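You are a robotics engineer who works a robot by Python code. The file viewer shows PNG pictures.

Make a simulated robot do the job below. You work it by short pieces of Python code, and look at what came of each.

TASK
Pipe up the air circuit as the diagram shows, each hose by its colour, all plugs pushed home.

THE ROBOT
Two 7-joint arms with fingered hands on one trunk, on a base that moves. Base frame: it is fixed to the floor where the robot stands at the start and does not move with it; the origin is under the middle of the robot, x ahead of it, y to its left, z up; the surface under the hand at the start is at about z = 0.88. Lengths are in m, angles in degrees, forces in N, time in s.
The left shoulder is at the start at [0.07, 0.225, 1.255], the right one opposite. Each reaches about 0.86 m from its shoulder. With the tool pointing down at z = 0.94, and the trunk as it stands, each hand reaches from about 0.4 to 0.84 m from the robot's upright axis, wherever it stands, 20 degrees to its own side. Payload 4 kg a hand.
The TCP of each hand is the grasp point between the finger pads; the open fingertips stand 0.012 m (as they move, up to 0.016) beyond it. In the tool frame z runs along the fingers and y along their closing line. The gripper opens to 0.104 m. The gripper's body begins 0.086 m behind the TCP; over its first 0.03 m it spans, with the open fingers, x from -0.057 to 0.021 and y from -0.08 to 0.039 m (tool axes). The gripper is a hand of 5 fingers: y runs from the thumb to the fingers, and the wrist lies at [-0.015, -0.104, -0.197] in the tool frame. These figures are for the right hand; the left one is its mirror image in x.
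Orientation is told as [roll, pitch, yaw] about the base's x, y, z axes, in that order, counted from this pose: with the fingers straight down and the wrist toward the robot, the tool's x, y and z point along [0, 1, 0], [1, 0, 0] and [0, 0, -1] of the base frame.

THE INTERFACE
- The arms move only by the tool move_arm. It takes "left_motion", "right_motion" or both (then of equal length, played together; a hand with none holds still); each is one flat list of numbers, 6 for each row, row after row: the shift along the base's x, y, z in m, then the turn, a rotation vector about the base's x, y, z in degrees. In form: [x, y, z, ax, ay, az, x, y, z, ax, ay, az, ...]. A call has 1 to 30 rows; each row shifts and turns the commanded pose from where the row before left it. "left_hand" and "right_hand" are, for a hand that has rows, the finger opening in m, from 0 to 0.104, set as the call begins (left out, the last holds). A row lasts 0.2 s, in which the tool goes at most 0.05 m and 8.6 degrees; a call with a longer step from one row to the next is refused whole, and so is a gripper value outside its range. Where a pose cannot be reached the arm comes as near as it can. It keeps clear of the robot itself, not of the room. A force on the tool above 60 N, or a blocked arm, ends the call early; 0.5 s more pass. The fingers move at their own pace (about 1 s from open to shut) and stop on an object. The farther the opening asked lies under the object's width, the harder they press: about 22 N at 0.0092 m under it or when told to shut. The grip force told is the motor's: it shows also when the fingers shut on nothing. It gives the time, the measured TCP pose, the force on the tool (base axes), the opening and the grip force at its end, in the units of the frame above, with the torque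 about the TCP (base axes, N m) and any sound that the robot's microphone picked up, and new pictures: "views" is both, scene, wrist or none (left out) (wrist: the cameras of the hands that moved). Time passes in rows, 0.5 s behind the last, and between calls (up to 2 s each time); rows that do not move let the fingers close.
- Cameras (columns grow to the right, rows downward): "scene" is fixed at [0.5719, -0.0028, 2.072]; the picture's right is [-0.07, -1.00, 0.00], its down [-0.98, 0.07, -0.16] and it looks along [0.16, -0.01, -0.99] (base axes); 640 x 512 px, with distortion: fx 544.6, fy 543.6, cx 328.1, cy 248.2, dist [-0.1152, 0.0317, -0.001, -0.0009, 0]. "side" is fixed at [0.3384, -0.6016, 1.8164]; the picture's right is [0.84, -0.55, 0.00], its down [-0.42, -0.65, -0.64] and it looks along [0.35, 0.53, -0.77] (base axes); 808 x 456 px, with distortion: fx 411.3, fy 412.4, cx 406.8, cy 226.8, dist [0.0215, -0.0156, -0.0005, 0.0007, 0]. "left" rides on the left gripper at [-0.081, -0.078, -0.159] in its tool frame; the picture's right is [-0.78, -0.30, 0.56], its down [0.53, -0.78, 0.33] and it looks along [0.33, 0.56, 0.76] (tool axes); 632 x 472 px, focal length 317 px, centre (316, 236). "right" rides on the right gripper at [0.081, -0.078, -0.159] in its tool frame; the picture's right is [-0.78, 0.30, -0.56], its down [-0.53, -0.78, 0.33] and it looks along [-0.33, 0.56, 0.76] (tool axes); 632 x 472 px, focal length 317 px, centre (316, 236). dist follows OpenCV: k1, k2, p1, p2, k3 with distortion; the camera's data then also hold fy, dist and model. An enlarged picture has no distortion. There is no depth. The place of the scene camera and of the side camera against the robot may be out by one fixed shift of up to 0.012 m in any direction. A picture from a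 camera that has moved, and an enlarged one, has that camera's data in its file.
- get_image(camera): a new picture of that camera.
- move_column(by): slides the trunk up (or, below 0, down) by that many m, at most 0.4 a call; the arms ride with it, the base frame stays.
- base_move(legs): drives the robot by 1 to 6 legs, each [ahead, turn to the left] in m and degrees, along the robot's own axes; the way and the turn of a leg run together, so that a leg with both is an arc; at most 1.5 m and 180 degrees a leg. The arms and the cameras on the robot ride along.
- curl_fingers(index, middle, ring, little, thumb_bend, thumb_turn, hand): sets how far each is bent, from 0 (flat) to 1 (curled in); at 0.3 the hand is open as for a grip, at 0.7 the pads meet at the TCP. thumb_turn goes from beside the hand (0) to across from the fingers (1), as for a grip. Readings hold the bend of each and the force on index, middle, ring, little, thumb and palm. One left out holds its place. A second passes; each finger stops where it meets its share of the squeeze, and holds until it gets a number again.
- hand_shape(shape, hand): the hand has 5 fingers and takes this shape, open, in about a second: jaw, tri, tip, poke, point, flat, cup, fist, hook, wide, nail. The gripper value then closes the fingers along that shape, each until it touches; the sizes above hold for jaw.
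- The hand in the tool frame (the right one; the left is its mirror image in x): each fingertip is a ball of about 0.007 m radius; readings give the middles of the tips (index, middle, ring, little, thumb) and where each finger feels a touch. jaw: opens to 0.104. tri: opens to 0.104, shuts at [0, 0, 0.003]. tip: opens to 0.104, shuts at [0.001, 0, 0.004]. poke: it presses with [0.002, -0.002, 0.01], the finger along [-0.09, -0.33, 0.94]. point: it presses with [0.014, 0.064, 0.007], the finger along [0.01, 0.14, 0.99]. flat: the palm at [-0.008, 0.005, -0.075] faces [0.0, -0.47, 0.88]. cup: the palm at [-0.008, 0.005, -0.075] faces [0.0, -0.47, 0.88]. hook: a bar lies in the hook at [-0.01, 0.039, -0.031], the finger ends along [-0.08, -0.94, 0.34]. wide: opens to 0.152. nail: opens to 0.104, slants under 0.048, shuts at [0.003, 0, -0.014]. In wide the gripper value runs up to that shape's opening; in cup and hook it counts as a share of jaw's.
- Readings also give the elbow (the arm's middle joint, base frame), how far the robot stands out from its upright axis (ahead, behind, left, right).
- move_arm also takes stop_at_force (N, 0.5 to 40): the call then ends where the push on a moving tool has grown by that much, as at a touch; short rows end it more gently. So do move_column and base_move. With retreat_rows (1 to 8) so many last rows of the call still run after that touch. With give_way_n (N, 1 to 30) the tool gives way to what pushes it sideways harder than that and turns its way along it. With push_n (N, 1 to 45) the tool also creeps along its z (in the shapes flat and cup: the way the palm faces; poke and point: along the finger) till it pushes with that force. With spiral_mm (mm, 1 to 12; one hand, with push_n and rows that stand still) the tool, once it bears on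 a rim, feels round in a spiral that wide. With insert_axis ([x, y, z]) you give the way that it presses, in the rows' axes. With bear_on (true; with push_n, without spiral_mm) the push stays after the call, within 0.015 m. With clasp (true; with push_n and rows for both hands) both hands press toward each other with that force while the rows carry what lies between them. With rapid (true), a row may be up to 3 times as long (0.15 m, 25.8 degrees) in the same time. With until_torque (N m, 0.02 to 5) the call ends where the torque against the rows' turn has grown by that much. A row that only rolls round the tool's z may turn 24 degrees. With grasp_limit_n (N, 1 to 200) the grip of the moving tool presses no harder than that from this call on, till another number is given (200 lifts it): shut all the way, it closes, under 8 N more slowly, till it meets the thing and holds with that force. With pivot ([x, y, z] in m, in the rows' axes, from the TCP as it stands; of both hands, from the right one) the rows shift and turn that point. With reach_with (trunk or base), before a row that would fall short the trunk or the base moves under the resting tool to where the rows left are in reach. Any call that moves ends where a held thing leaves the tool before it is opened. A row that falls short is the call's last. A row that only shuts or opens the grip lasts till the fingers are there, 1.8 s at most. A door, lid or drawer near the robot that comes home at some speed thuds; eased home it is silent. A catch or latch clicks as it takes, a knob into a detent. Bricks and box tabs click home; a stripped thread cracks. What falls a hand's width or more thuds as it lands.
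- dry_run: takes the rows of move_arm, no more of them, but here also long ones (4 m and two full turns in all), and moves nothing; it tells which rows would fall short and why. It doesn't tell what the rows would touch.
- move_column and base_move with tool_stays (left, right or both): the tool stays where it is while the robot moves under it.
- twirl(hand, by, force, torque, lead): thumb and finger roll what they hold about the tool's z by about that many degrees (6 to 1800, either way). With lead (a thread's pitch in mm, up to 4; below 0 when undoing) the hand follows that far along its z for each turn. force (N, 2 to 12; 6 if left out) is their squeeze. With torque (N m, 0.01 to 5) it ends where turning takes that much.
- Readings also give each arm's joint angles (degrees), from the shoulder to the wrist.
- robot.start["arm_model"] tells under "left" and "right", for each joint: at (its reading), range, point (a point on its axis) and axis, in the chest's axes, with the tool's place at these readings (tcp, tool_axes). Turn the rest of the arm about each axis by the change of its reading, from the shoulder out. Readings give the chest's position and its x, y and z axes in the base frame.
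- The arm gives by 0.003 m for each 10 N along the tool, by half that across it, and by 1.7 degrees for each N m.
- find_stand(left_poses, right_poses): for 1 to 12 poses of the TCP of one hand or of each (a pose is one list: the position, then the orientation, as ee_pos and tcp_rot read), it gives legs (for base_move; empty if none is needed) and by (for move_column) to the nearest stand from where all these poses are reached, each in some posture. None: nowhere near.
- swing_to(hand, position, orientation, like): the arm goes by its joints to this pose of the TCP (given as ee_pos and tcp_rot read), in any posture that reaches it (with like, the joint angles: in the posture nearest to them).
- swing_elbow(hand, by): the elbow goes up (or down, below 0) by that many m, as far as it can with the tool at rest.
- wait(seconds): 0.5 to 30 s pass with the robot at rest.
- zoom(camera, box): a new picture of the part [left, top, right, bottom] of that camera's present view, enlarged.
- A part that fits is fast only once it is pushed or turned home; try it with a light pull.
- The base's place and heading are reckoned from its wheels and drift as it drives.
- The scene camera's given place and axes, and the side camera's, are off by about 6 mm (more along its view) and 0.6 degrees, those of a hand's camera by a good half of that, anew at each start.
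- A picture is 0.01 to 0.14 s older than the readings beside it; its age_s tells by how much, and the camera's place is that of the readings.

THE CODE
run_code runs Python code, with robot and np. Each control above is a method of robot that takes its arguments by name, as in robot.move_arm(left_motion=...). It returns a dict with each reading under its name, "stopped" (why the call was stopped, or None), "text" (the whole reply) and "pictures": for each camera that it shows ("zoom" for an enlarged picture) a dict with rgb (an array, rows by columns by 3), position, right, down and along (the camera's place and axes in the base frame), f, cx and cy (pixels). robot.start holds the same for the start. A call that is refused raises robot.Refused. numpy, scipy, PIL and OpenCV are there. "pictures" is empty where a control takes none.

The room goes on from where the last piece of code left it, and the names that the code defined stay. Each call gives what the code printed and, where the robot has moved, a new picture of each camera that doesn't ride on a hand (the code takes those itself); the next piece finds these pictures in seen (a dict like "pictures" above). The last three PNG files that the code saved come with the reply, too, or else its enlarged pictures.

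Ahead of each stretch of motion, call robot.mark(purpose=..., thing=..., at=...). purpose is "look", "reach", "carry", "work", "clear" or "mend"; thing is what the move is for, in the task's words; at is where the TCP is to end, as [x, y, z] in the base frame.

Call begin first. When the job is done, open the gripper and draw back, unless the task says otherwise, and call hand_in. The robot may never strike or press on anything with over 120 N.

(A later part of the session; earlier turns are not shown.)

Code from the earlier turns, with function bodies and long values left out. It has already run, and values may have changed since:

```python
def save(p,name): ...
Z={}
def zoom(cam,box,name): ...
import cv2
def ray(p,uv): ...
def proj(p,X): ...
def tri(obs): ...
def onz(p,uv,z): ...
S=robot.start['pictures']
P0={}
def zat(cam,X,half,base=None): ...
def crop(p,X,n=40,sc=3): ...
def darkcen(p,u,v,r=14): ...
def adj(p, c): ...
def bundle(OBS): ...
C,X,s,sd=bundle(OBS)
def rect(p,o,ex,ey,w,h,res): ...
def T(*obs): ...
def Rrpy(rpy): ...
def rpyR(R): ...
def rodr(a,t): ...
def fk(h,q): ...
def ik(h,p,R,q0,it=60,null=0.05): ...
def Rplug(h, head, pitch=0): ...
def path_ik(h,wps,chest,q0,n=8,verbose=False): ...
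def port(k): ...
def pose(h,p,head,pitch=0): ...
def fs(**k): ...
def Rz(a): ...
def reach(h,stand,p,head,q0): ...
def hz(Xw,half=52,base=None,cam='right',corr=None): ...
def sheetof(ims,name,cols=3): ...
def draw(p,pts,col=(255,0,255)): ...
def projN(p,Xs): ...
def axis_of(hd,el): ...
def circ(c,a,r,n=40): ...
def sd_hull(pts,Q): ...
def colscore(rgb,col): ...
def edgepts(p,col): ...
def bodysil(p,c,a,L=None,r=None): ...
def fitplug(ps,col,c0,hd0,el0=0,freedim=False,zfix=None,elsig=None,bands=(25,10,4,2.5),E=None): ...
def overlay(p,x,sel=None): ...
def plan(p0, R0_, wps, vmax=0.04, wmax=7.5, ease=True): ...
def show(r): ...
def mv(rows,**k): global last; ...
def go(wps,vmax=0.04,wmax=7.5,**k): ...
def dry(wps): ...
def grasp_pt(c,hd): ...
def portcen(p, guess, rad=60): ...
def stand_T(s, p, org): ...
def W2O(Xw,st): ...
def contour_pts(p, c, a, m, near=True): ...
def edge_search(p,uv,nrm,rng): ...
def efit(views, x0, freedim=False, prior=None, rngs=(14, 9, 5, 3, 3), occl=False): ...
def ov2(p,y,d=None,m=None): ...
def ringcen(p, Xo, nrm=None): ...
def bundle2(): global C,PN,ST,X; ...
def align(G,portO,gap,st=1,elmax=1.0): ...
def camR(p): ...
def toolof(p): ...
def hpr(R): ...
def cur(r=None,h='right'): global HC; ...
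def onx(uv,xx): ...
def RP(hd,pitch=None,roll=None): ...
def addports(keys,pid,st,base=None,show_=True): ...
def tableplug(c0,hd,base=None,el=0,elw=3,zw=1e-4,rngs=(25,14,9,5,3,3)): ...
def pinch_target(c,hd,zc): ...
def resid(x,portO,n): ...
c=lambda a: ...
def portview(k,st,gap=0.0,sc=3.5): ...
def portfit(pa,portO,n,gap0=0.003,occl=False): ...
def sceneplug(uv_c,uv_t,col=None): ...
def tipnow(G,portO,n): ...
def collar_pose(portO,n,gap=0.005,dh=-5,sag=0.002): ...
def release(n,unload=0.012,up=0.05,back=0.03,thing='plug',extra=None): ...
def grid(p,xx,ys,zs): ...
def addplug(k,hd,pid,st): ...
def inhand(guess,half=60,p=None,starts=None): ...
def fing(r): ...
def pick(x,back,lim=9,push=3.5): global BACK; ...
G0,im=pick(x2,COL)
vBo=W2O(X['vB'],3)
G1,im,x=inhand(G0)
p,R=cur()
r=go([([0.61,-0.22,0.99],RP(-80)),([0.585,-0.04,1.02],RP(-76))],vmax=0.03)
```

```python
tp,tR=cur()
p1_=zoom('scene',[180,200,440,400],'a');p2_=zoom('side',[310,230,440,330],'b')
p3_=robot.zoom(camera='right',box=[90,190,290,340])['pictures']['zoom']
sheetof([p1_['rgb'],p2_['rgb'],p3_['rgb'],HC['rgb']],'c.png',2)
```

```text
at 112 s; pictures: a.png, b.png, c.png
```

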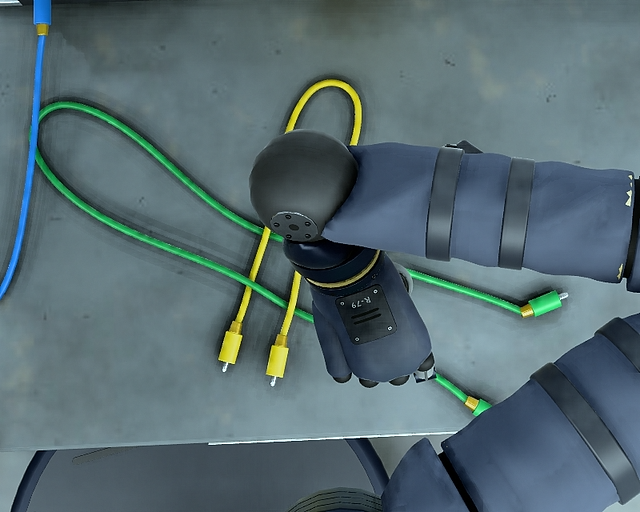

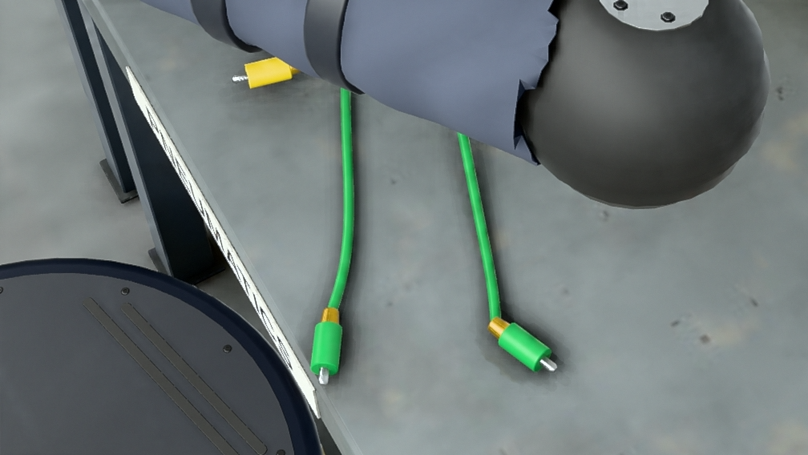

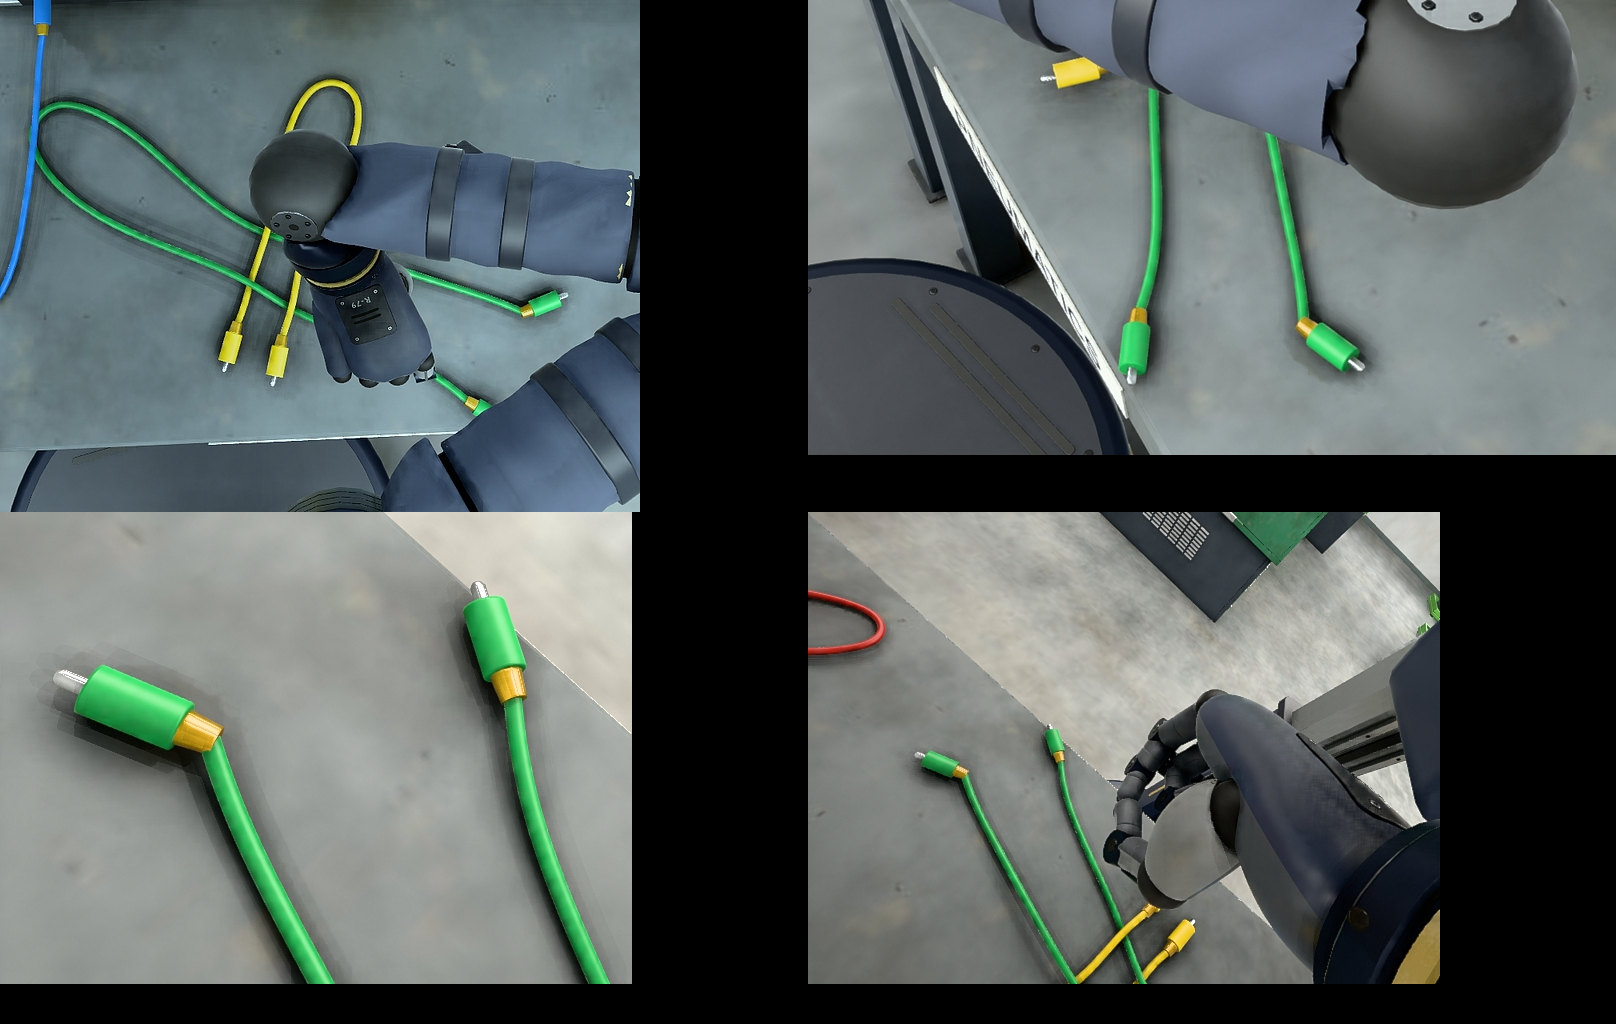

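```python
import shutil
A_=adj(Z['a'],C['scene'])
G_=[(545,303),(522,313),(470,292),(410,272),(340,252),(265,233),(205,197),(160,157),(115,120),(65,104),(40,120),(38,160),(70,203),(130,235),(200,260),(250,284),(312,318),(380,345),(436,377),(468,401),(483,409)]
Y_=[(230,348),(238,320),(250,282),(267,230),(288,135),(305,95),(330,82),(356,100),(356,145),(325,215),(297,280),(283,335),(278,360)]
for nm,L_ in(('g',G_),('y',Y_)):
    P_=np.array([onz(A_,uv,0.885) for uv in L_]);print(nm,np.linalg.norm(np.diff(P_,axis=0),axis=1).sum());print(P_[:,:2].round(3).tolist())
# top view composed from the side and hand cameras for the part the arm hides
def top(p,x0=0.45,x1=0.92,y0=-0.6,y1=0.5,res=0.001):
    xs,ys=np.meshgrid(np.arange(x1,x0,-res),np.arange(y1,y0,-res),indexing='ij');W=np.stack([xs,ys,np.full_like(xs,0.885)],-1)
    d=W-p['position'];z=d@p['along'];x=(d@p['right'])/z;y=(d@p['down'])/z
    if p.get('dist') is not None:
        k1,k2,p1,p2,k3=p['dist'];r2=x*x+y*y;s=1+k1*r2+k2*r2*r2
        x,y=x*s+2*p1*x*y+p2*(r2+2*x*x),y*s+p1*(r2+2*y*y)+2*p2*x*y
    im=cv2.remap(p['rgb'].astype(np.uint8),(p['cx']+p['f']*x).astype(np.float32),(p['cy']+p.get('fy',p['f'])*y).astype(np.float32),cv2.INTER_CUBIC);im[z<0.01]=0
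    for yy in np.arange(np.ceil(y0*10)/10,y1,0.1):
        for xx in np.arange(np.ceil(x0*10)/10,x1,0.1):
            u,v=int((y1-yy)/res),int((x1-xx)/res);cv2.drawMarker(im,(u,v),(255,255,255),cv2.MARKER_CROSS,6,1);cv2.putText(im,'%.1f,%.1f'%(xx,yy+0),(u+3,v-3),0,0.3,(255,255,255),1)
    return im
def tops(name='c.png'):
    ims=[top(adj(robot.get_image(camera=c)['pictures'][c],C[c])) for c in('scene','side')]
    sheetof(ims,name,1)
tops()
```

```text
g 1.0141210907406584
[[0.593, -0.172], [0.585, -0.151], [0.608, -0.106], [0.63, -0.054], [0.652, 0.007], [0.675, 0.073], [0.712, 0.125], [0.751, 0.164], [0.789, 0.203], [0.807, 0.248], [0.794, 0.271], [0.757, 0.274], [0.716, 0.247], [0.683, 0.194], [0.655, 0.133], [0.63, 0.089], [0.596, 0.036], [0.567, -0.022], [0.536, -0.07], [0.513, -0.096], [0.505, -0.108]]
y 0.5412439229360664
[[0.575, 0.111], [0.599, 0.102], [0.632, 0.089], [0.677, 0.071], [0.763, 0.046], [0.798, 0.028], [0.809, 0.004], [0.79, -0.018], [0.748, -0.015], [0.687, 0.018], [0.631, 0.047], [0.583, 0.063], [0.561, 0.069]]
at 112 s; pictures: c.png
```

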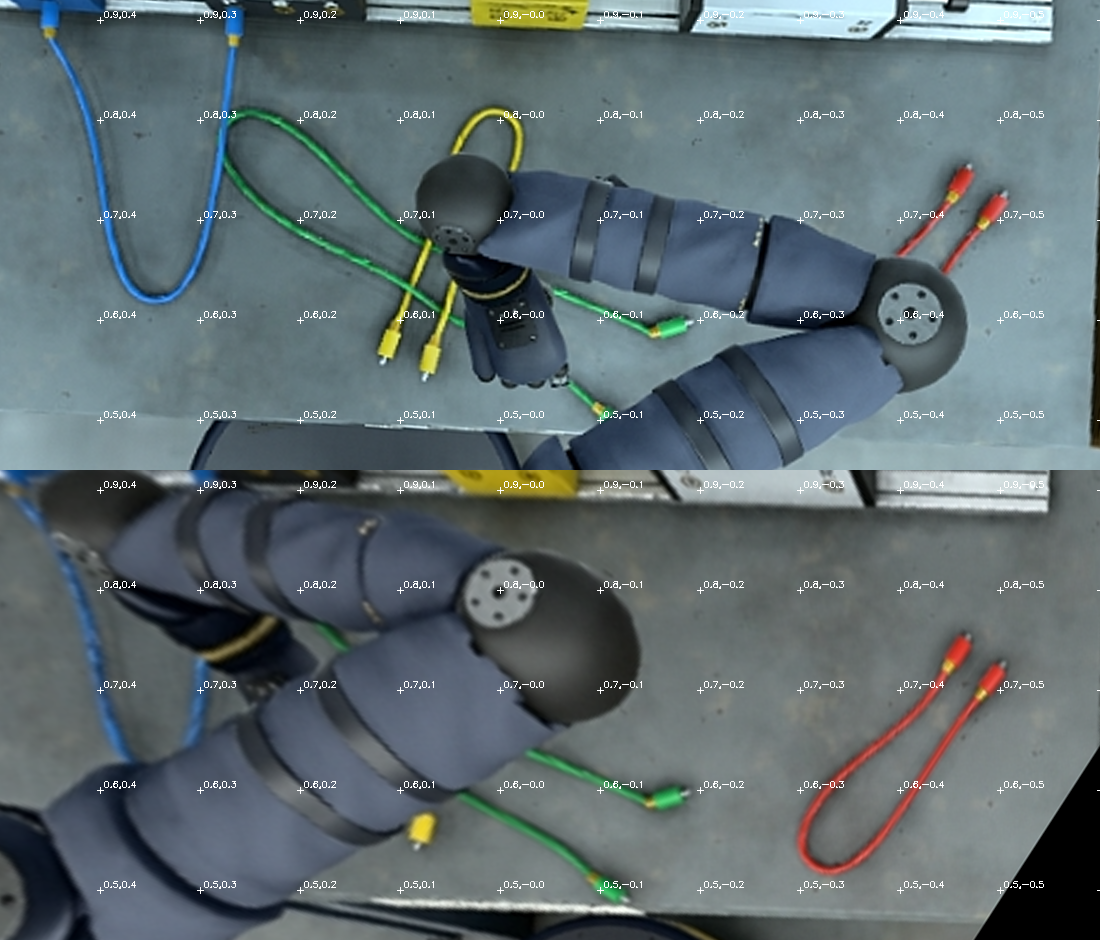

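```python
src='''
import numpy as np, scipy.sparse as sp, scipy.sparse.linalg as spl, copy
from scipy.spatial.transform import Rotation as Rot
from scipy.interpolate import splprep, splev
import cv2
RH=0.0033;RPL=0.0075;LP=0.036
def resample(P,n):
    tck,_=splprep(np.array(P).T,s=len(P)*0.0007**2,k=3);q=np.array(splev(np.linspace(0,1,600),tck)).T
    s=np.concatenate([[0],np.cumsum(np.linalg.norm(np.diff(q,axis=0),axis=1))]);t=np.linspace(0,s[-1],n+1)
    return np.stack([np.interp(t,s,q[:,0]),np.interp(t,s,q[:,1])],1)
def hose(P,n):
    # P: polyline from collar end to collar end
    q=resample(P,n);a=q[0]-q[1];b=q[-1]-q[-2]
    q=np.vstack([q[0]+a/np.linalg.norm(a)*LP,q,q[-1]+b/np.linalg.norm(b)*LP])
    return q
def skew(v):
    z=np.zeros(len(v));return np.stack([np.stack([z,-v[:,2],v[:,1]],1),np.stack([v[:,2],z,-v[:,0]],1),np.stack([-v[:,1],v[:,0],z],1)],1)
class Sim:
    def __init__(s,hoses,EI=0.003,w=0.3,wp=0.08,mu=0.6,muh=0.5):
        s.names=list(hoses);X=[];seg=[];J=[];rad=[];W=[];s.nid={};s.sid={};kb=[];hid=[];sr=[]
        for hi,(nm,(q,sw)) in enumerate(hoses.items()):
            o=len(X);so=len(seg);n=len(q);s.nid[nm]=np.arange(o,o+n);s.sid[nm]=np.arange(so,so+n-1);l=np.linalg.norm(q[2]-q[1])
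            for i in range(n):
                pl=i in(0,1,n-2,n-1);rad.append(RPL if pl else RH);X.append([q[i,0],q[i,1],rad[-1]]);W.append(wp/2 if pl else w*l)
            for i in range(n-1): seg.append((o+i,o+i+1));hid.append(hi);sr.append(RPL*0.85 if i in(0,n-2) else RH)
            for i in range(n-2):
                J.append((so+i,so+i+1));kb.append(1e-5 if (i==0 and sw==0) or (i==n-3 and sw==1) else EI/l)
        s.x=np.array(X);s.seg=np.array(seg);s.J=np.array(J);s.rad=np.array(rad);s.W=np.array(W);s.kb=np.array(kb);s.hid=np.array(hid);s.sr=np.array(sr)
        d=s.x[s.seg[:,1]]-s.x[s.seg[:,0]];d[:,2]=0;s.l=np.linalg.norm(d,axis=1)
        s.R=Rot.from_euler('z',np.arctan2(d[:,1],d[:,0])[:,None]).as_matrix()
        s.D=np.einsum('nji,njk->nik',s.R[s.J[:,0]],s.R[s.J[:,1]]);s.mu=mu;s.muh=muh;s.N=len(s.x);s.M=len(s.seg)
        s.hold={};s.pins={};s.v=np.zeros_like(s.x);s.force={};s.pk=[]
        i,j=np.triu_indices(s.M,1);ok=(s.hid[i]!=s.hid[j])|(j-i>3);s.pi,s.pj=i[ok],j[ok];s.contact=True
    def plugseg(s,nm,end): return s.sid[nm][0 if end==0 else -1]
    def plugpose(s,nm,end):
        k=s.plugseg(nm,end);c=s.x[s.seg[k]].mean(0);a=s.R[k][:,0]*(-1 if end==0 else 1)
        return c,np.degrees(np.arctan2(a[1],a[0])),np.degrees(np.arcsin(np.clip(a[2],-1,1)))
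    def grab(s,nm,end):
        k=s.plugseg(nm,end);c,hd,el=s.plugpose(nm,end);s.hold[k]=[c.copy(),s.R[k].copy()];return c,hd
    def pairs(s):
        A=s.x[s.seg[:,0]];B=s.x[s.seg[:,1]];m=(A+B)/2
        ok=np.sum((m[s.pi]-m[s.pj])**2,1)<0.045**2;i,j=s.pi[ok],s.pj[ok]
        d1=B[i]-A[i];d2=B[j]-A[j];r=A[i]-A[j];a=(d1*d1).sum(1);e=(d2*d2).sum(1);f=(d2*r).sum(1);c=(d1*r).sum(1);b=(d1*d2).sum(1)
        u=np.clip((b*f-c*e)/(a*e-b*b+1e-14),0,1);t=np.clip((b*u+f)/e,0,1);u=np.clip((b*t-c)/a,0,1)
        dv=r+d1*u[:,None]-d2*t[:,None];d=np.linalg.norm(dv,axis=1)+1e-9;g=d-s.sr[i]-s.sr[j];ok=g<0.004
        return i[ok],j[ok],u[ok],t[ok],dv[ok]/d[ok,None],g[ok]
    def step(s,its=4,visc=0.15):
        N,M=s.N,s.M;nd=3*(N+M);I3=np.eye(3);ar=np.arange(3)
        def blk(rows,cols,B): return np.broadcast_to((rows[:,None]*3+ar)[:,:,None],B.shape).ravel(),np.broadcast_to((cols[:,None]*3+ar)[:,None,:],B.shape).ravel(),B.ravel()
        def mat(parts,nr): 
            r,c,v=[np.concatenate(z) for z in zip(*parts)];return sp.csr_matrix((v,(r,c)),shape=(3*nr,nd))
        k=np.arange(M);t=s.R[:,:,0]*s.l[:,None];E=np.broadcast_to(I3,(M,3,3));ks=2000.
        Js=mat([blk(k,s.seg[:,1],E),blk(k,s.seg[:,0],-E),blk(k,N+k,skew(t))],M);cs=(s.x[s.seg[:,1]]-s.x[s.seg[:,0]]-t).ravel()
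        nj=len(s.J);k=np.arange(nj);E=np.broadcast_to(I3,(nj,3,3))
        ph=Rot.from_matrix(s.R[s.J[:,1]]@np.transpose(s.R[s.J[:,0]]@s.D,(0,2,1))).as_rotvec()
        Jb=mat([blk(k,N+s.J[:,1],E),blk(k,N+s.J[:,0],-E)],nj);wb=np.repeat(s.kb,3)
        H0=ks*(Js.T@Js)+Jb.T@sp.diags(wb)@Jb;g0=ks*(Js.T@cs)+Jb.T@(wb*ph.ravel())
        dg=np.concatenate([np.full(3*N,visc),np.full(3*M,3e-4)]);g0[2:3*N:3]+=s.W
        for kk,(c,Rr) in s.hold.items():
            for nn,sg in zip(s.seg[kk],(-.5,.5)):
                dg[3*nn:3*nn+3]+=3000;g0[3*nn:3*nn+3]+=3000*(s.x[nn]-c-sg*s.l[kk]*Rr[:,0])
            o=3*(N+kk);dg[o:o+3]+=5;g0[o:o+3]+=5*Rot.from_matrix(s.R[kk]@Rr.T).as_rotvec()
        for nn,c in s.pins.items(): dg[3*nn:3*nn+3]+=1000;g0[3*nn:3*nn+3]+=1000*(s.x[nn]-c)
        kc=600.;on=(s.x[:,0]>0.494+0.034*s.x[:,1])&(s.x[:,2]>-0.006);gz=s.x[:,2]-s.rad;gw=0.887+0.034*s.x[:,1]-s.x[:,0]-RH+np.clip(s.x[:,2]-0.012,0,0.02)
        pi,pj,u,tt,nr,gp=s.pairs();npair=len(pi) if s.contact else 0
        if npair:
            k=np.arange(npair);E=np.broadcast_to(I3,(npair,3,3))
            Jr=mat([blk(k,s.seg[pi,0],E*(1-u)[:,None,None]),blk(k,s.seg[pi,1],E*u[:,None,None]),blk(k,s.seg[pj,0],-E*(1-tt)[:,None,None]),blk(k,s.seg[pj,1],-E*tt[:,None,None])],npair)
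        d=np.concatenate([s.v.ravel(),np.zeros(3*M)]);Nn=getattr(s,'Nn',s.W.copy());az=getattr(s,'az',on&(gz<1e-4));fn=None
        for it in range(its):
            dx=d[:3*N].reshape(N,3);dd=np.zeros((N,3));gg=np.zeros((N,3))
            az=on&((gz+dx[:,2]<0)|((it==0)&(gz<2e-5)));dd[az,2]+=kc;gg[az,2]+=kc*gz[az]
            if it>0: Nn=0.5*Nn+0.5*np.where(on,np.clip(-kc*(gz+dx[:,2]),0,1),0)
            wf=s.mu*Nn*on/np.maximum(np.linalg.norm(dx[:,:2],axis=1),4e-5);dd[:,0]+=wf;dd[:,1]+=wf
            aw=(gw-dx[:,0]<0)&(s.x[:,2]<0.09)&(s.rad<0.005);dd[aw,0]+=100;gg[aw,0]-=100*gw[aw]
            H=H0+sp.diags(dg+np.concatenate([dd.ravel(),np.zeros(3*M)]));g=g0+np.concatenate([gg.ravel(),np.zeros(3*M)])
            if npair:
                rel=(Jr@d).reshape(-1,3);dn=(rel*nr).sum(1);act=(gp+dn<0)|((it==0)&(gp<2e-5))
                f_=np.clip(-300*(gp+(dn if it else 0)),0,1);fn=f_ if fn is None else 0.5*(fn+f_)
                wt=s.muh*fn/np.maximum(np.linalg.norm(rel-nr*dn[:,None],axis=1),4e-5);nn=nr[:,:,None]*nr[:,None,:]
                B=nn*(300*act)[:,None,None]+(I3-nn)*wt[:,None,None];k=np.arange(npair)
                r_,c_,v_=blk(k,k,B);H=H+Jr.T@sp.csr_matrix((v_,(r_,c_)),shape=(3*npair,3*npair))@Jr;g=g+Jr.T@((300*act*gp)[:,None]*nr).ravel()
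            d=spl.spsolve(H.tocsc(),-g)
        s.Nn=Nn;dx=d[:3*N].reshape(N,3);m=np.abs(dx).max();sc=min(1,0.003/m,0.12/(np.abs(d[3*N:]).max()+1e-9));d*=sc
        s.x=s.x+dx;s.v=dx.copy();s.R=Rot.from_rotvec(d[3*N:].reshape(M,3)).as_matrix()@s.R
        s.ph=ph;return m
    def settle(s,n=150):
        for i in range(n):
            if s.step()<1e-4 and i>8: break
    def moment(s,nm,end):
        k=s.plugseg(nm,end);j=np.nonzero((s.J==k).any(1))[0][0];return s.ph[j]*s.kb[j]
    def move(s,nm,end,wps,log=None):
        k=s.plugseg(nm,end)
        if k not in s.hold: s.grab(nm,end)
        c0,h0,_=s.plugpose(nm,end);h0=wps[0][1]+((h0-wps[0][1]+180)%360-180);mx=0
        for c1,h1 in wps:
            c1=np.array(c1,float);n=int(max(np.linalg.norm(c1-c0)/0.002,abs(h1-h0)/0.6))+1;Rs=s.hold[k][1]
            for i in range(1,n+1):
                s.hold[k]=[c0+(c1-c0)*i/n,Rot.from_euler('z',(h1-h0)*i/n,degrees=True).as_matrix()@Rs]
                for rep in range(4):
                    if s.step()<0.003: break
                mx=max(mx,np.linalg.norm(s.moment(nm,end)))
            c0,h0=c1,h1
            if log is not None: log.append(s.draw())
        s.settle();return mx
    def free(s,nm,end): s.hold.pop(s.plugseg(nm,end),None)
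    def draw(s,res=0.002):
        im=np.full((int(0.65/res),int(1.2/res),3),110,np.uint8);P=lambda p:(int((0.55-p[1])/res*8),int((0.95-p[0])/res*8))
        cv2.line(im,P((0.514,0.6)),P((0.472,-0.65)),(0,0,0),1,cv2.LINE_AA,3);cv2.line(im,P((0.913,0.6)),P((0.87,-0.65)),(255,255,255),1,cv2.LINE_AA,3)
        for y in(0.434,0.256,0.208,0.16,0,-0.055,-0.21,-0.346): cv2.circle(im,P((0.893+0.034*y,y)),24,(0,0,0),-1,cv2.LINE_AA,3)
        col={'g':(30,200,80),'y':(240,220,40),'r':(230,50,50),'b':(50,120,255)};z=s.x[s.seg].mean(1)[:,2]
        for k in np.argsort(z):
            a,b=s.x[s.seg[k]];c=np.array(col[s.names[s.hid[k]]]);f=np.clip(z[k]/0.15,-0.8,0.8);c=c+(255-c)*f if f>0 else c*(1+f)
            cv2.line(im,P(a),P(b),tuple(int(v) for v in c),7 if s.sr[k]>RH else 3,cv2.LINE_AA,3)
        return im
'''
open('rodsim.py','w').write(src)
import sys,importlib,time,copy
sys.path.insert(0,'.')
ns={};exec(src,ns);Sim=ns['Sim'];hose=ns['hose']
A0=adj(S['scene'],C['scene'])
tr=lambda L_:np.array([onz(A0,uv,0.885)[:2] for uv in L_])
G_0=tr([(474,262),(450,265),(420,270),(390,279),(370,285),(345,288),(320,287),(300,287),(280,292),(269,302),(267,313),(274,322),(290,325),(310,322),(335,315),(360,306),(385,300),(410,296),(435,289),(460,282),(478,280)])
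Y_0=tr([(393,317),(381,297),(370,280),(355,260),(344,242),(341,229),(346,221),(354,219),(363,225),(372,238),(379,257),(386,274),(397,290),(409,308)])
R_0=tr([(517,254),(505,272),(490,289),(474,307),(465,324),(464,338),(470,346),(480,347),(490,341),(499,329),(510,309),(522,283),(533,264)])
def weave(s):
    g,y=s.nid['g'],s.nid['y'];ng,ny=len(g),len(y)
    def cross(ia,ib):
        d=np.linalg.norm(s.x[ia][:,None,:2]-s.x[ib][None,:,:2],axis=2);i,j=np.unravel_index(d.argmin(),d.shape);return s.x[ia[i],:2].copy()
    def bump(ids,c,h,wd): s.x[ids,2]=np.maximum(s.x[ids,2],0.0033+h*np.clip(1.5-np.linalg.norm(s.x[ids,:2]-c,axis=1)/wd,0,1))
    g1,g2,y1,y2=g[:ng//2],g[ng//2:],y[:ny//2],y[ny//2:]
    bump(y1,cross(y1,g1),0.0085,0.022);bump(g1,cross(g1,y2),0.0085,0.014);bump(g2,cross(g2,y1),0.013,0.04);bump(g2,cross(g2,y2),0.013,0.04)
    c=cross(g1,y1);k=g1[np.linalg.norm(s.x[g1,:2]-c,axis=1)<0.018];s.x[k,2]=0.0033
    for k_,(a,b) in enumerate(s.seg):
        d=s.x[b]-s.x[a];s.R[k_]=Rot.align_vectors([d],[s.R[k_][:,0]])[0].as_matrix()@s.R[k_]
    s.settle()
t0=time.time();ims=[]
for EI in (0.002,0.008):
    s=Sim({'g':(hose(G_0,48),0),'y':(hose(Y_0,26),0)},EI=EI);weave(s);log=[s.draw()]
    mx=s.move('g',1,[([0.67,-0.36,0.053],-80),([0.61,-0.24,0.125],-80),([0.59,-0.06,0.155],-76)]);log.append(s.draw())
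    s.free('g',1);s.settle(300);log.append(s.draw());ims+=log;print(EI,mx,time.time()-t0)
sheetof(ims,'c.png',3)
```

```text
0.002 0.016513090389221694 5.896944284439087
0.008 0.030396616854679474 9.77416467666626
at 112 s; pictures: c.png
```

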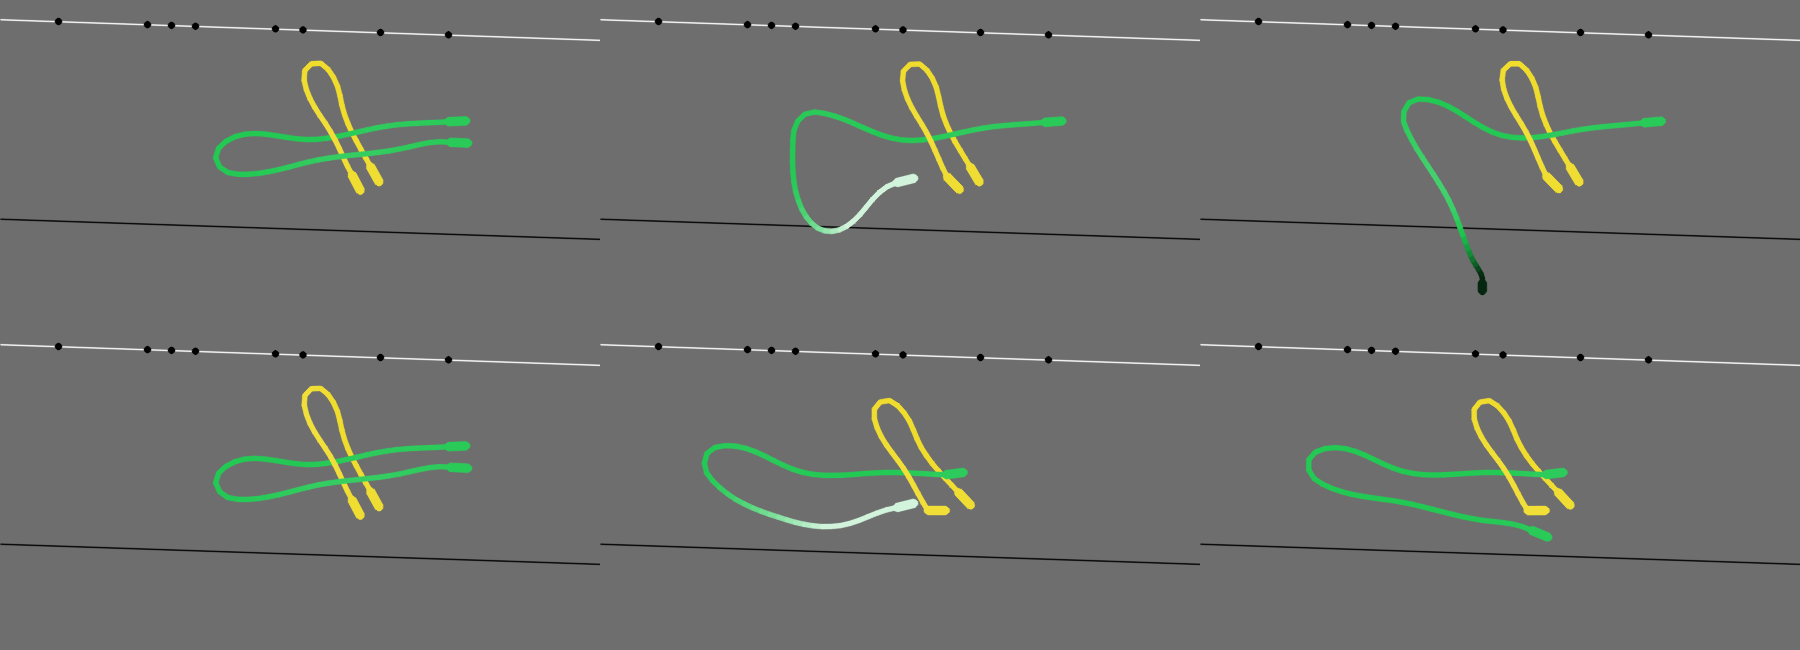

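```python
B_0=tr([(199,303),(220,298),(245,290),(270,282),(290,277),(305,277),(316,282),(317,293),(310,303),(295,310),(270,314),(245,316),(220,318),(202,321)])
ims=[]
for EI,wp,muh in [(0.005,0.04,1.0),(0.007,0.04,1.0),(0.005,0.02,1.3)]:
    s=Sim({'g':(hose(G_0,48),0),'y':(hose(Y_0,26),0)},EI=EI,wp=wp,muh=muh);weave(s)
    mx=s.move('g',1,[([0.67,-0.36,0.053],-80),([0.61,-0.24,0.125],-80),([0.59,-0.06,0.155],-76)]);ims.append(s.draw())
    s.free('g',1);s.settle(300);ims.append(s.draw())
    s=Sim({'b':(hose(B_0,28),1)},EI=EI,wp=wp,muh=muh);s.settle()
    m2=s.move('b',0,[([0.662,0.29,0.03],98),([0.72,0.29,0.06],50),([0.80,0.263,0.045],0),([0.88,0.258,0.045],-2)]);ims.append(s.draw());print(EI,mx,m2,s.plugpose('b',1))
sheetof(ims,'c.png',3)
```

```text
0.005 0.019357835965221688 0.015634794660869988 (array([0.8139, 0.3688, 0.0075]), np.float64(174.933193331228), np.float64(0.03695523001474171))
0.007 0.027774885254973875 0.01848081825205848 (array([0.8361, 0.3365, 0.0075]), np.float64(170.5645054091201), np.float64(0.020992138823801673))
0.005 0.020312459004324847 0.01523609697499571 (array([0.8293, 0.3493, 0.0075]), np.float64(167.81307426293657), np.float64(0.03853093131942767))
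at 112 s; pictures: c.png
```

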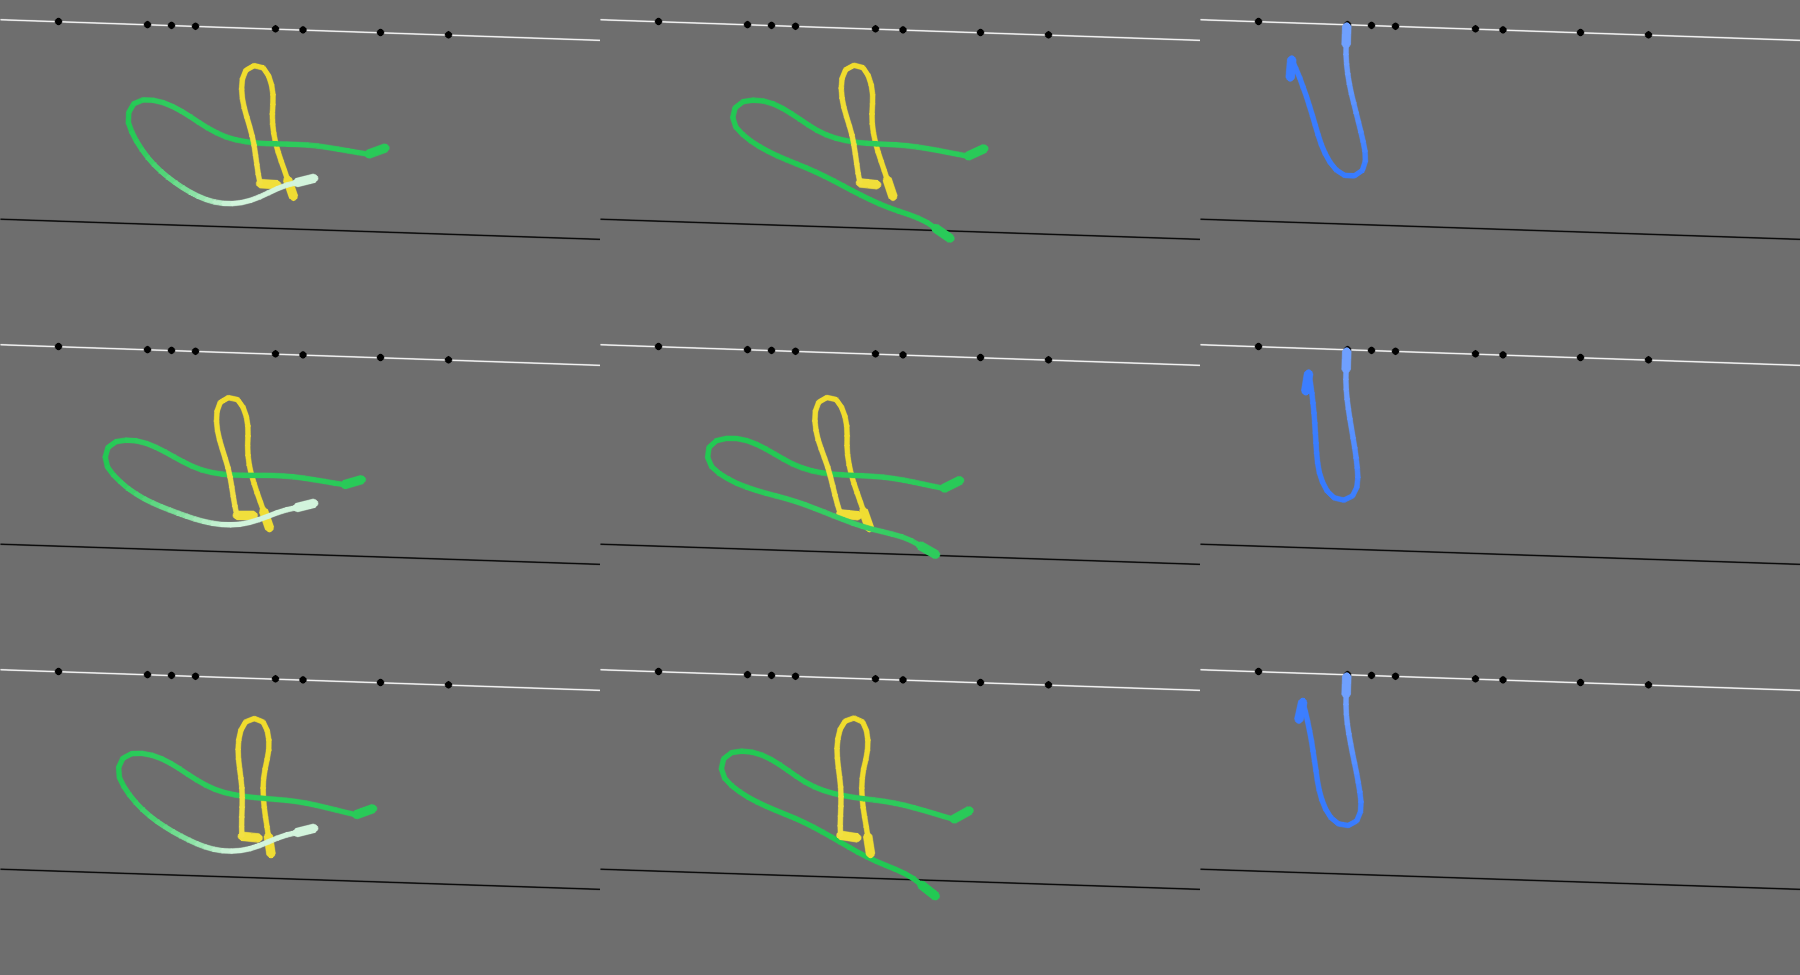

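```python
G_1=np.array([onz(A_,uv,0.885)[:2] for uv in G_[1:-1]]);Y_1=np.array([onz(A_,uv,0.885)[:2] for uv in Y_[1:-1]])
B_1=np.array([[0.864,0.258],[0.80,0.268],[0.72,0.280],[0.66,0.295],[0.63,0.315],[0.62,0.345],[0.635,0.372],[0.68,0.39],[0.76,0.405],[0.82,0.42],[0.87,0.435]])
def now(EI=0.006,wp=0.06,muh=1.0,ysw=0,rsw=0):
    s=Sim({'g':(hose(G_1,48),0),'y':(hose(Y_1,25),ysw),'r':(hose(R_0,26),rsw)},EI=EI,wp=wp,muh=muh);weave(s);return s
PY={k:np.array([X[k][0]-0.018,X[k][1],0.045]) for k in P0}
def ins(k,hd=-2): return [(PY[k]-[0.085,0,0],hd),(PY[k],hd)]
def run(s,steps):
    s=copy.deepcopy(s);log=[]
    for nm,end,wps in steps:
        lg=[];mx=s.move(nm,end,wps,lg);log+=[lg[len(lg)//2-1],s.draw()];print('  ',nm,end,'max moment %.3f'%mx,'other',[np.round(v,2) for v in s.plugpose(nm,1-end)])
    return s,log
s0=now();ims=[]
plans={
'g2->cR':[('g',1,[([0.52,-0.11,0.06],-120),([0.62,-0.25,0.08],-70)]+ins('cR'))],
'g2->vB':[('g',1,[([0.52,-0.11,0.06],-120),([0.62,-0.10,0.10],-80),([0.72,0.05,0.10],-35)]+ins('vB'))],
'g1->cR':[('g',0,[([0.59,-0.17,0.05],-75),([0.68,-0.27,0.07],-40)]+ins('cR'))],
'g1->vB':[('g',0,[([0.59,-0.17,0.05],-75),([0.76,-0.2,0.07],-40),([0.79,0.0,0.07],-10)]+ins('vB'))],
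'y1(sw)->tO':[('y',0,[([0.575,0.11,0.06],160),([0.62,0.15,0.12],110),([0.74,0.08,0.12],40)]+ins('tO'))],
'y2(rig)->cC cw':[('y',1,[([0.56,0.07,0.06],165),([0.62,0.12,0.10],110),([0.74,0.0,0.10],40)]+ins('cC'))],
'y2(rig)->cC ccw':[('y',1,[([0.56,0.07,0.06],165),([0.58,-0.08,0.10],230),([0.68,-0.18,0.10],300)]+ins('cC',358))],
}
for nm,st_ in plans.items():
    print(nm);s,log=run(s0,st_)
    for im in log: cv2.putText(im,nm,(5,315),0,0.6,(255,255,255),1)
    ims+=log
sheetof([s0.draw()]+ims[:0]+ims,'c.png',3)
```

```text
g2->cR
   g 1 max moment 0.042 other [array([ 0.85, -0.13,  0.01]), np.float64(-106.07), np.float64(0.03)]
g2->vB
   g 1 max moment 0.027 other [array([0.71, 0.02, 0.01]), np.float64(-139.19), np.float64(-0.02)]
g1->cR
   g 0 max moment 0.000 other [array([ 0.45, -0.21, -0.  ]), np.float64(-142.45), np.float64(-7.82)]
g1->vB
   g 0 max moment 0.000 other [array([0.68, 0.03, 0.01]), np.float64(-70.41), np.float64(-4.04)]
y1(sw)->tO
   y 0 max moment 0.000 other [array([ 0.74, -0.06,  0.01]), np.float64(120.51), np.float64(2.0)]
y2(rig)->cC cw
   y 1 max moment 0.047 other [array([ 0.79, -0.09,  0.01]), np.float64(124.1), np.float64(14.78)]
y2(rig)->cC ccw
   y 1 max moment 0.040 other [array([ 0.81, -0.25,  0.02]), np.float64(-176.12), np.float64(-63.93)]
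at 112 s; pictures: c.png
```

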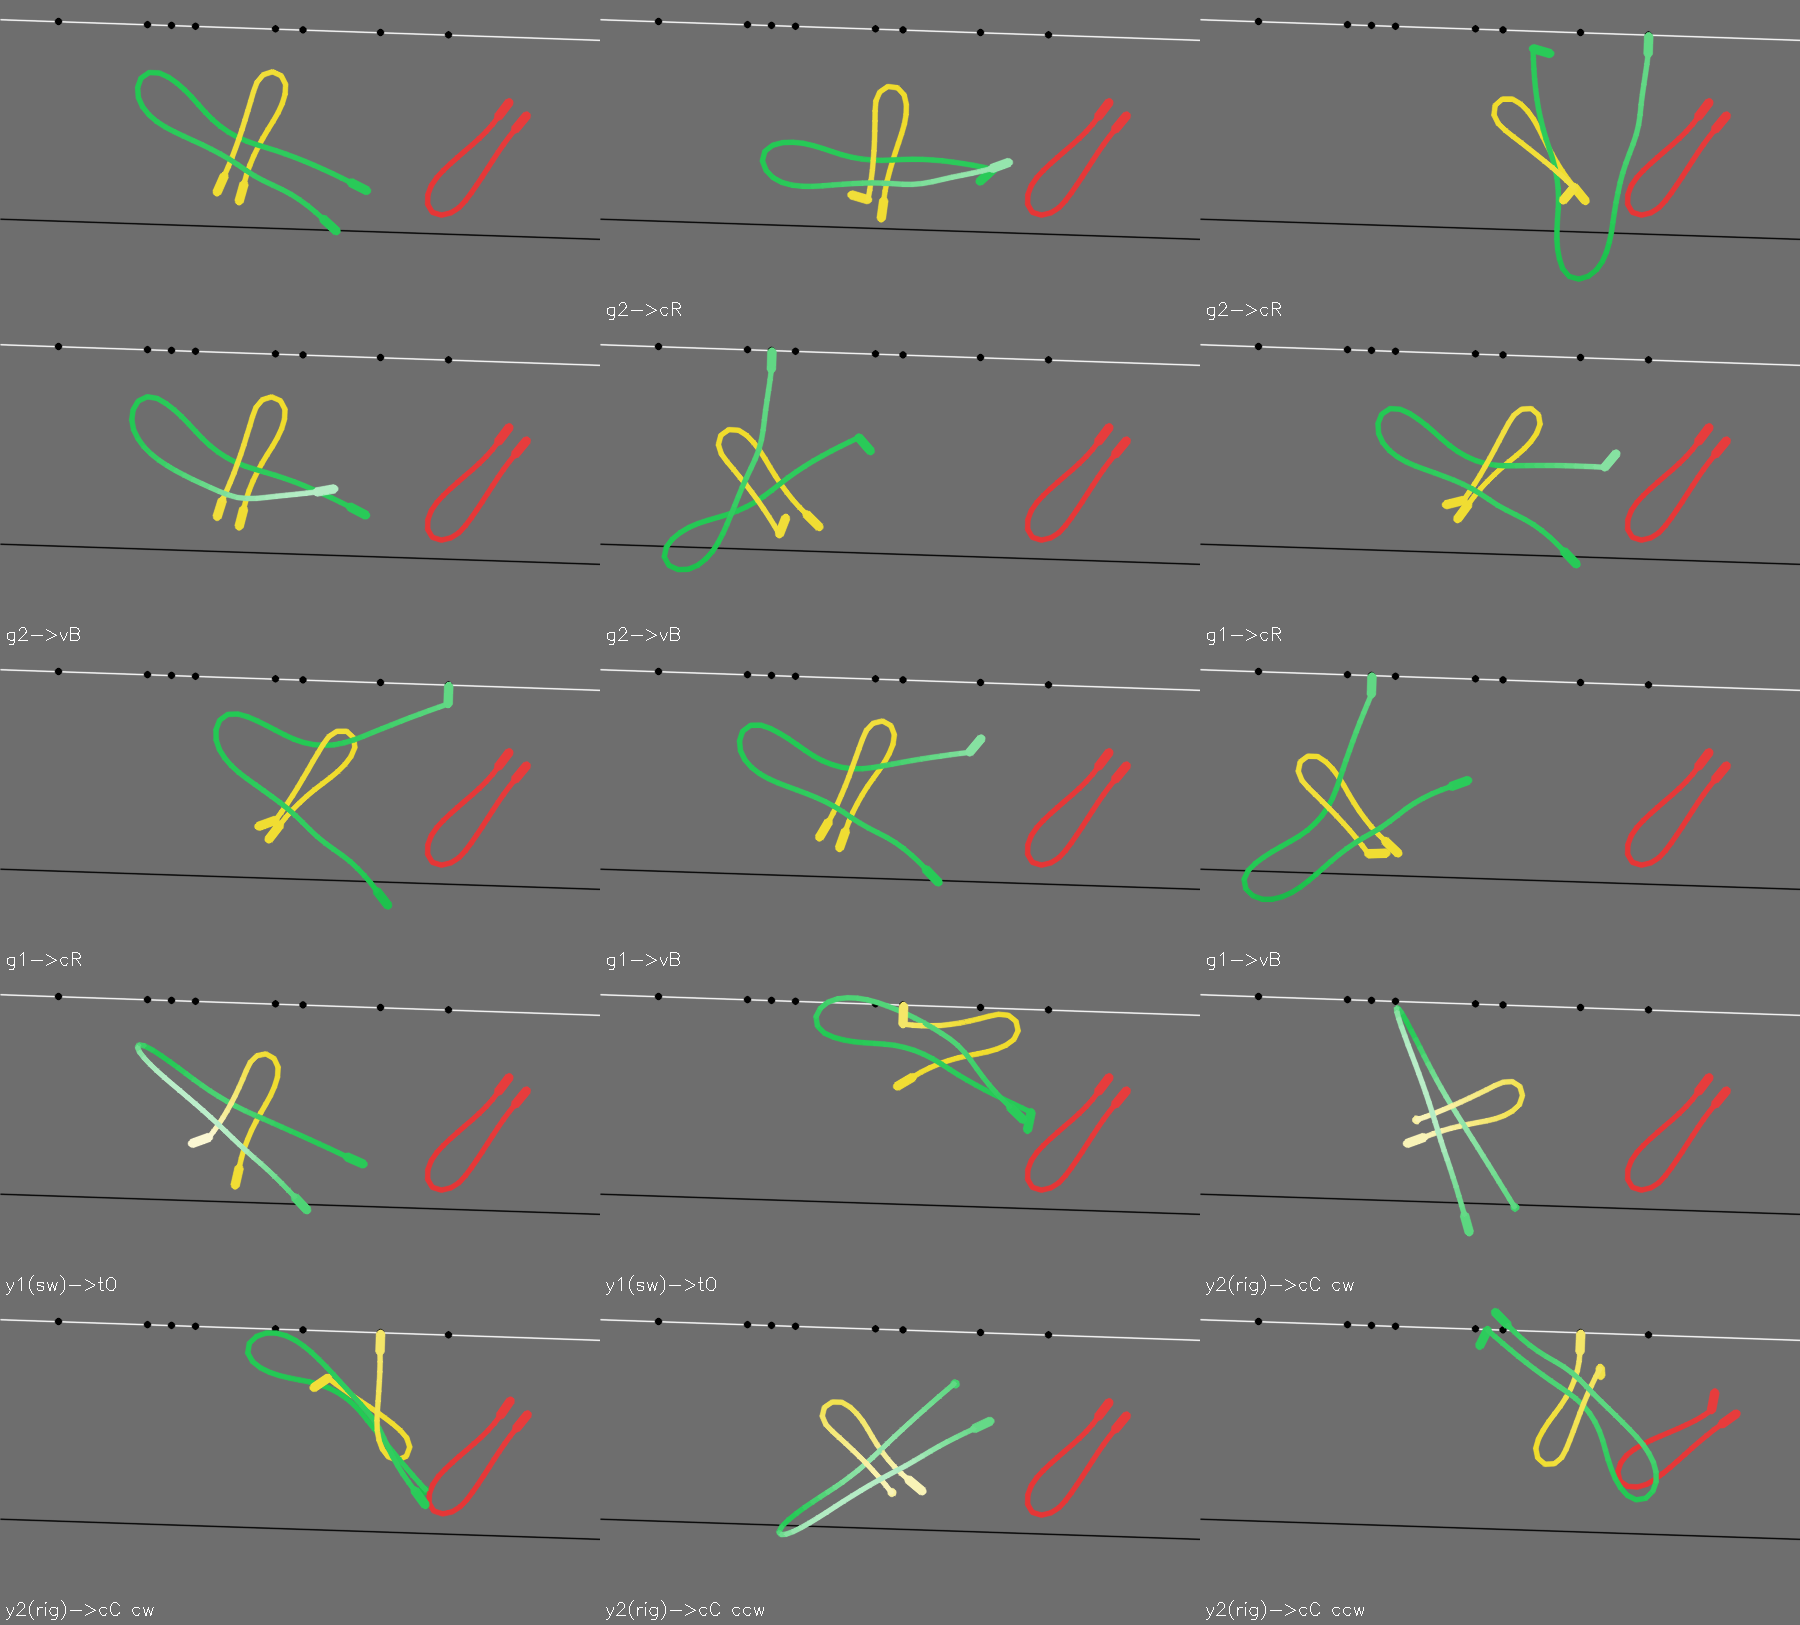

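```python
def now(EI=0.006,wp=0.06,muh=1.0,ysw=0,rsw=0):
    s=Sim({'g':(hose(G_1,48),0),'y':(hose(Y_1,25),ysw),'r':(hose(R_0,26),rsw),'b':(hose(B_1,28),1)},EI=EI,wp=wp,muh=muh)
    b=s.nid['b'];t=np.linspace(0,1,len(b));s.x[b,2]=np.maximum(s.x[b,2],np.interp(t,[0,0.06,0.2,0.4,0.6,0.94,1],[0.045,0.045,0.03,0.0033,0.0033,0.045,0.045]))
    s.grab('b',0);s.grab('b',1);weave(s);return s
def cur_wp(s,nm,end,dz=0.045):
    c,h,_=s.plugpose(nm,end);return (c+[0,0,dz],h)
ims=[];SS=[]
for par in [dict(),dict(EI=0.004,wp=0.08,muh=0.6,ysw=1),dict(EI=0.009,wp=0.04,muh=1.0,ysw=1)]:
    s=now(**par);lg=[]
    s.move('g',0,[([0.595,-0.17,0.05],-65),([0.74,-0.17,0.07],-35),([0.79,0.03,0.07],-10)]+ins('vB'),lg);ims+=[lg[2],s.draw()]
    print(np.round(s.plugpose('g',1)[0],2),s.plugpose('g',1)[1])
    mx=s.move('g',1,[cur_wp(s,'g',1),([0.72,-0.2,0.08],-35)]+ins('cR'));ims.append(s.draw());print(mx,[ (np.round(s.plugpose('y',e)[0],2),round(s.plugpose('y',e)[1])) for e in(0,1)]);SS.append(s)
sheetof(ims,'c.png',3)
```

```text
[0.74 0.05 0.01] -65.52992037453065
0.0560445630874589 [(array([ 0.64, -0.01,  0.01]), 146), (array([ 0.65, -0.04,  0.01]), -113)]
[0.59 0.   0.01] -83.11084884383484
0.041849164975635116 [(array([ 0.55, -0.02,  0.01]), -135), (array([ 0.58, -0.  ,  0.01]), 51)]
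[0.71 0.09 0.01] -67.67041699737769
0.07967024991037358 [(array([ 0.62, -0.02,  0.02]), -82), (array([0.68, 0.02, 0.01]), 49)]
at 112 s; pictures: c.png
```

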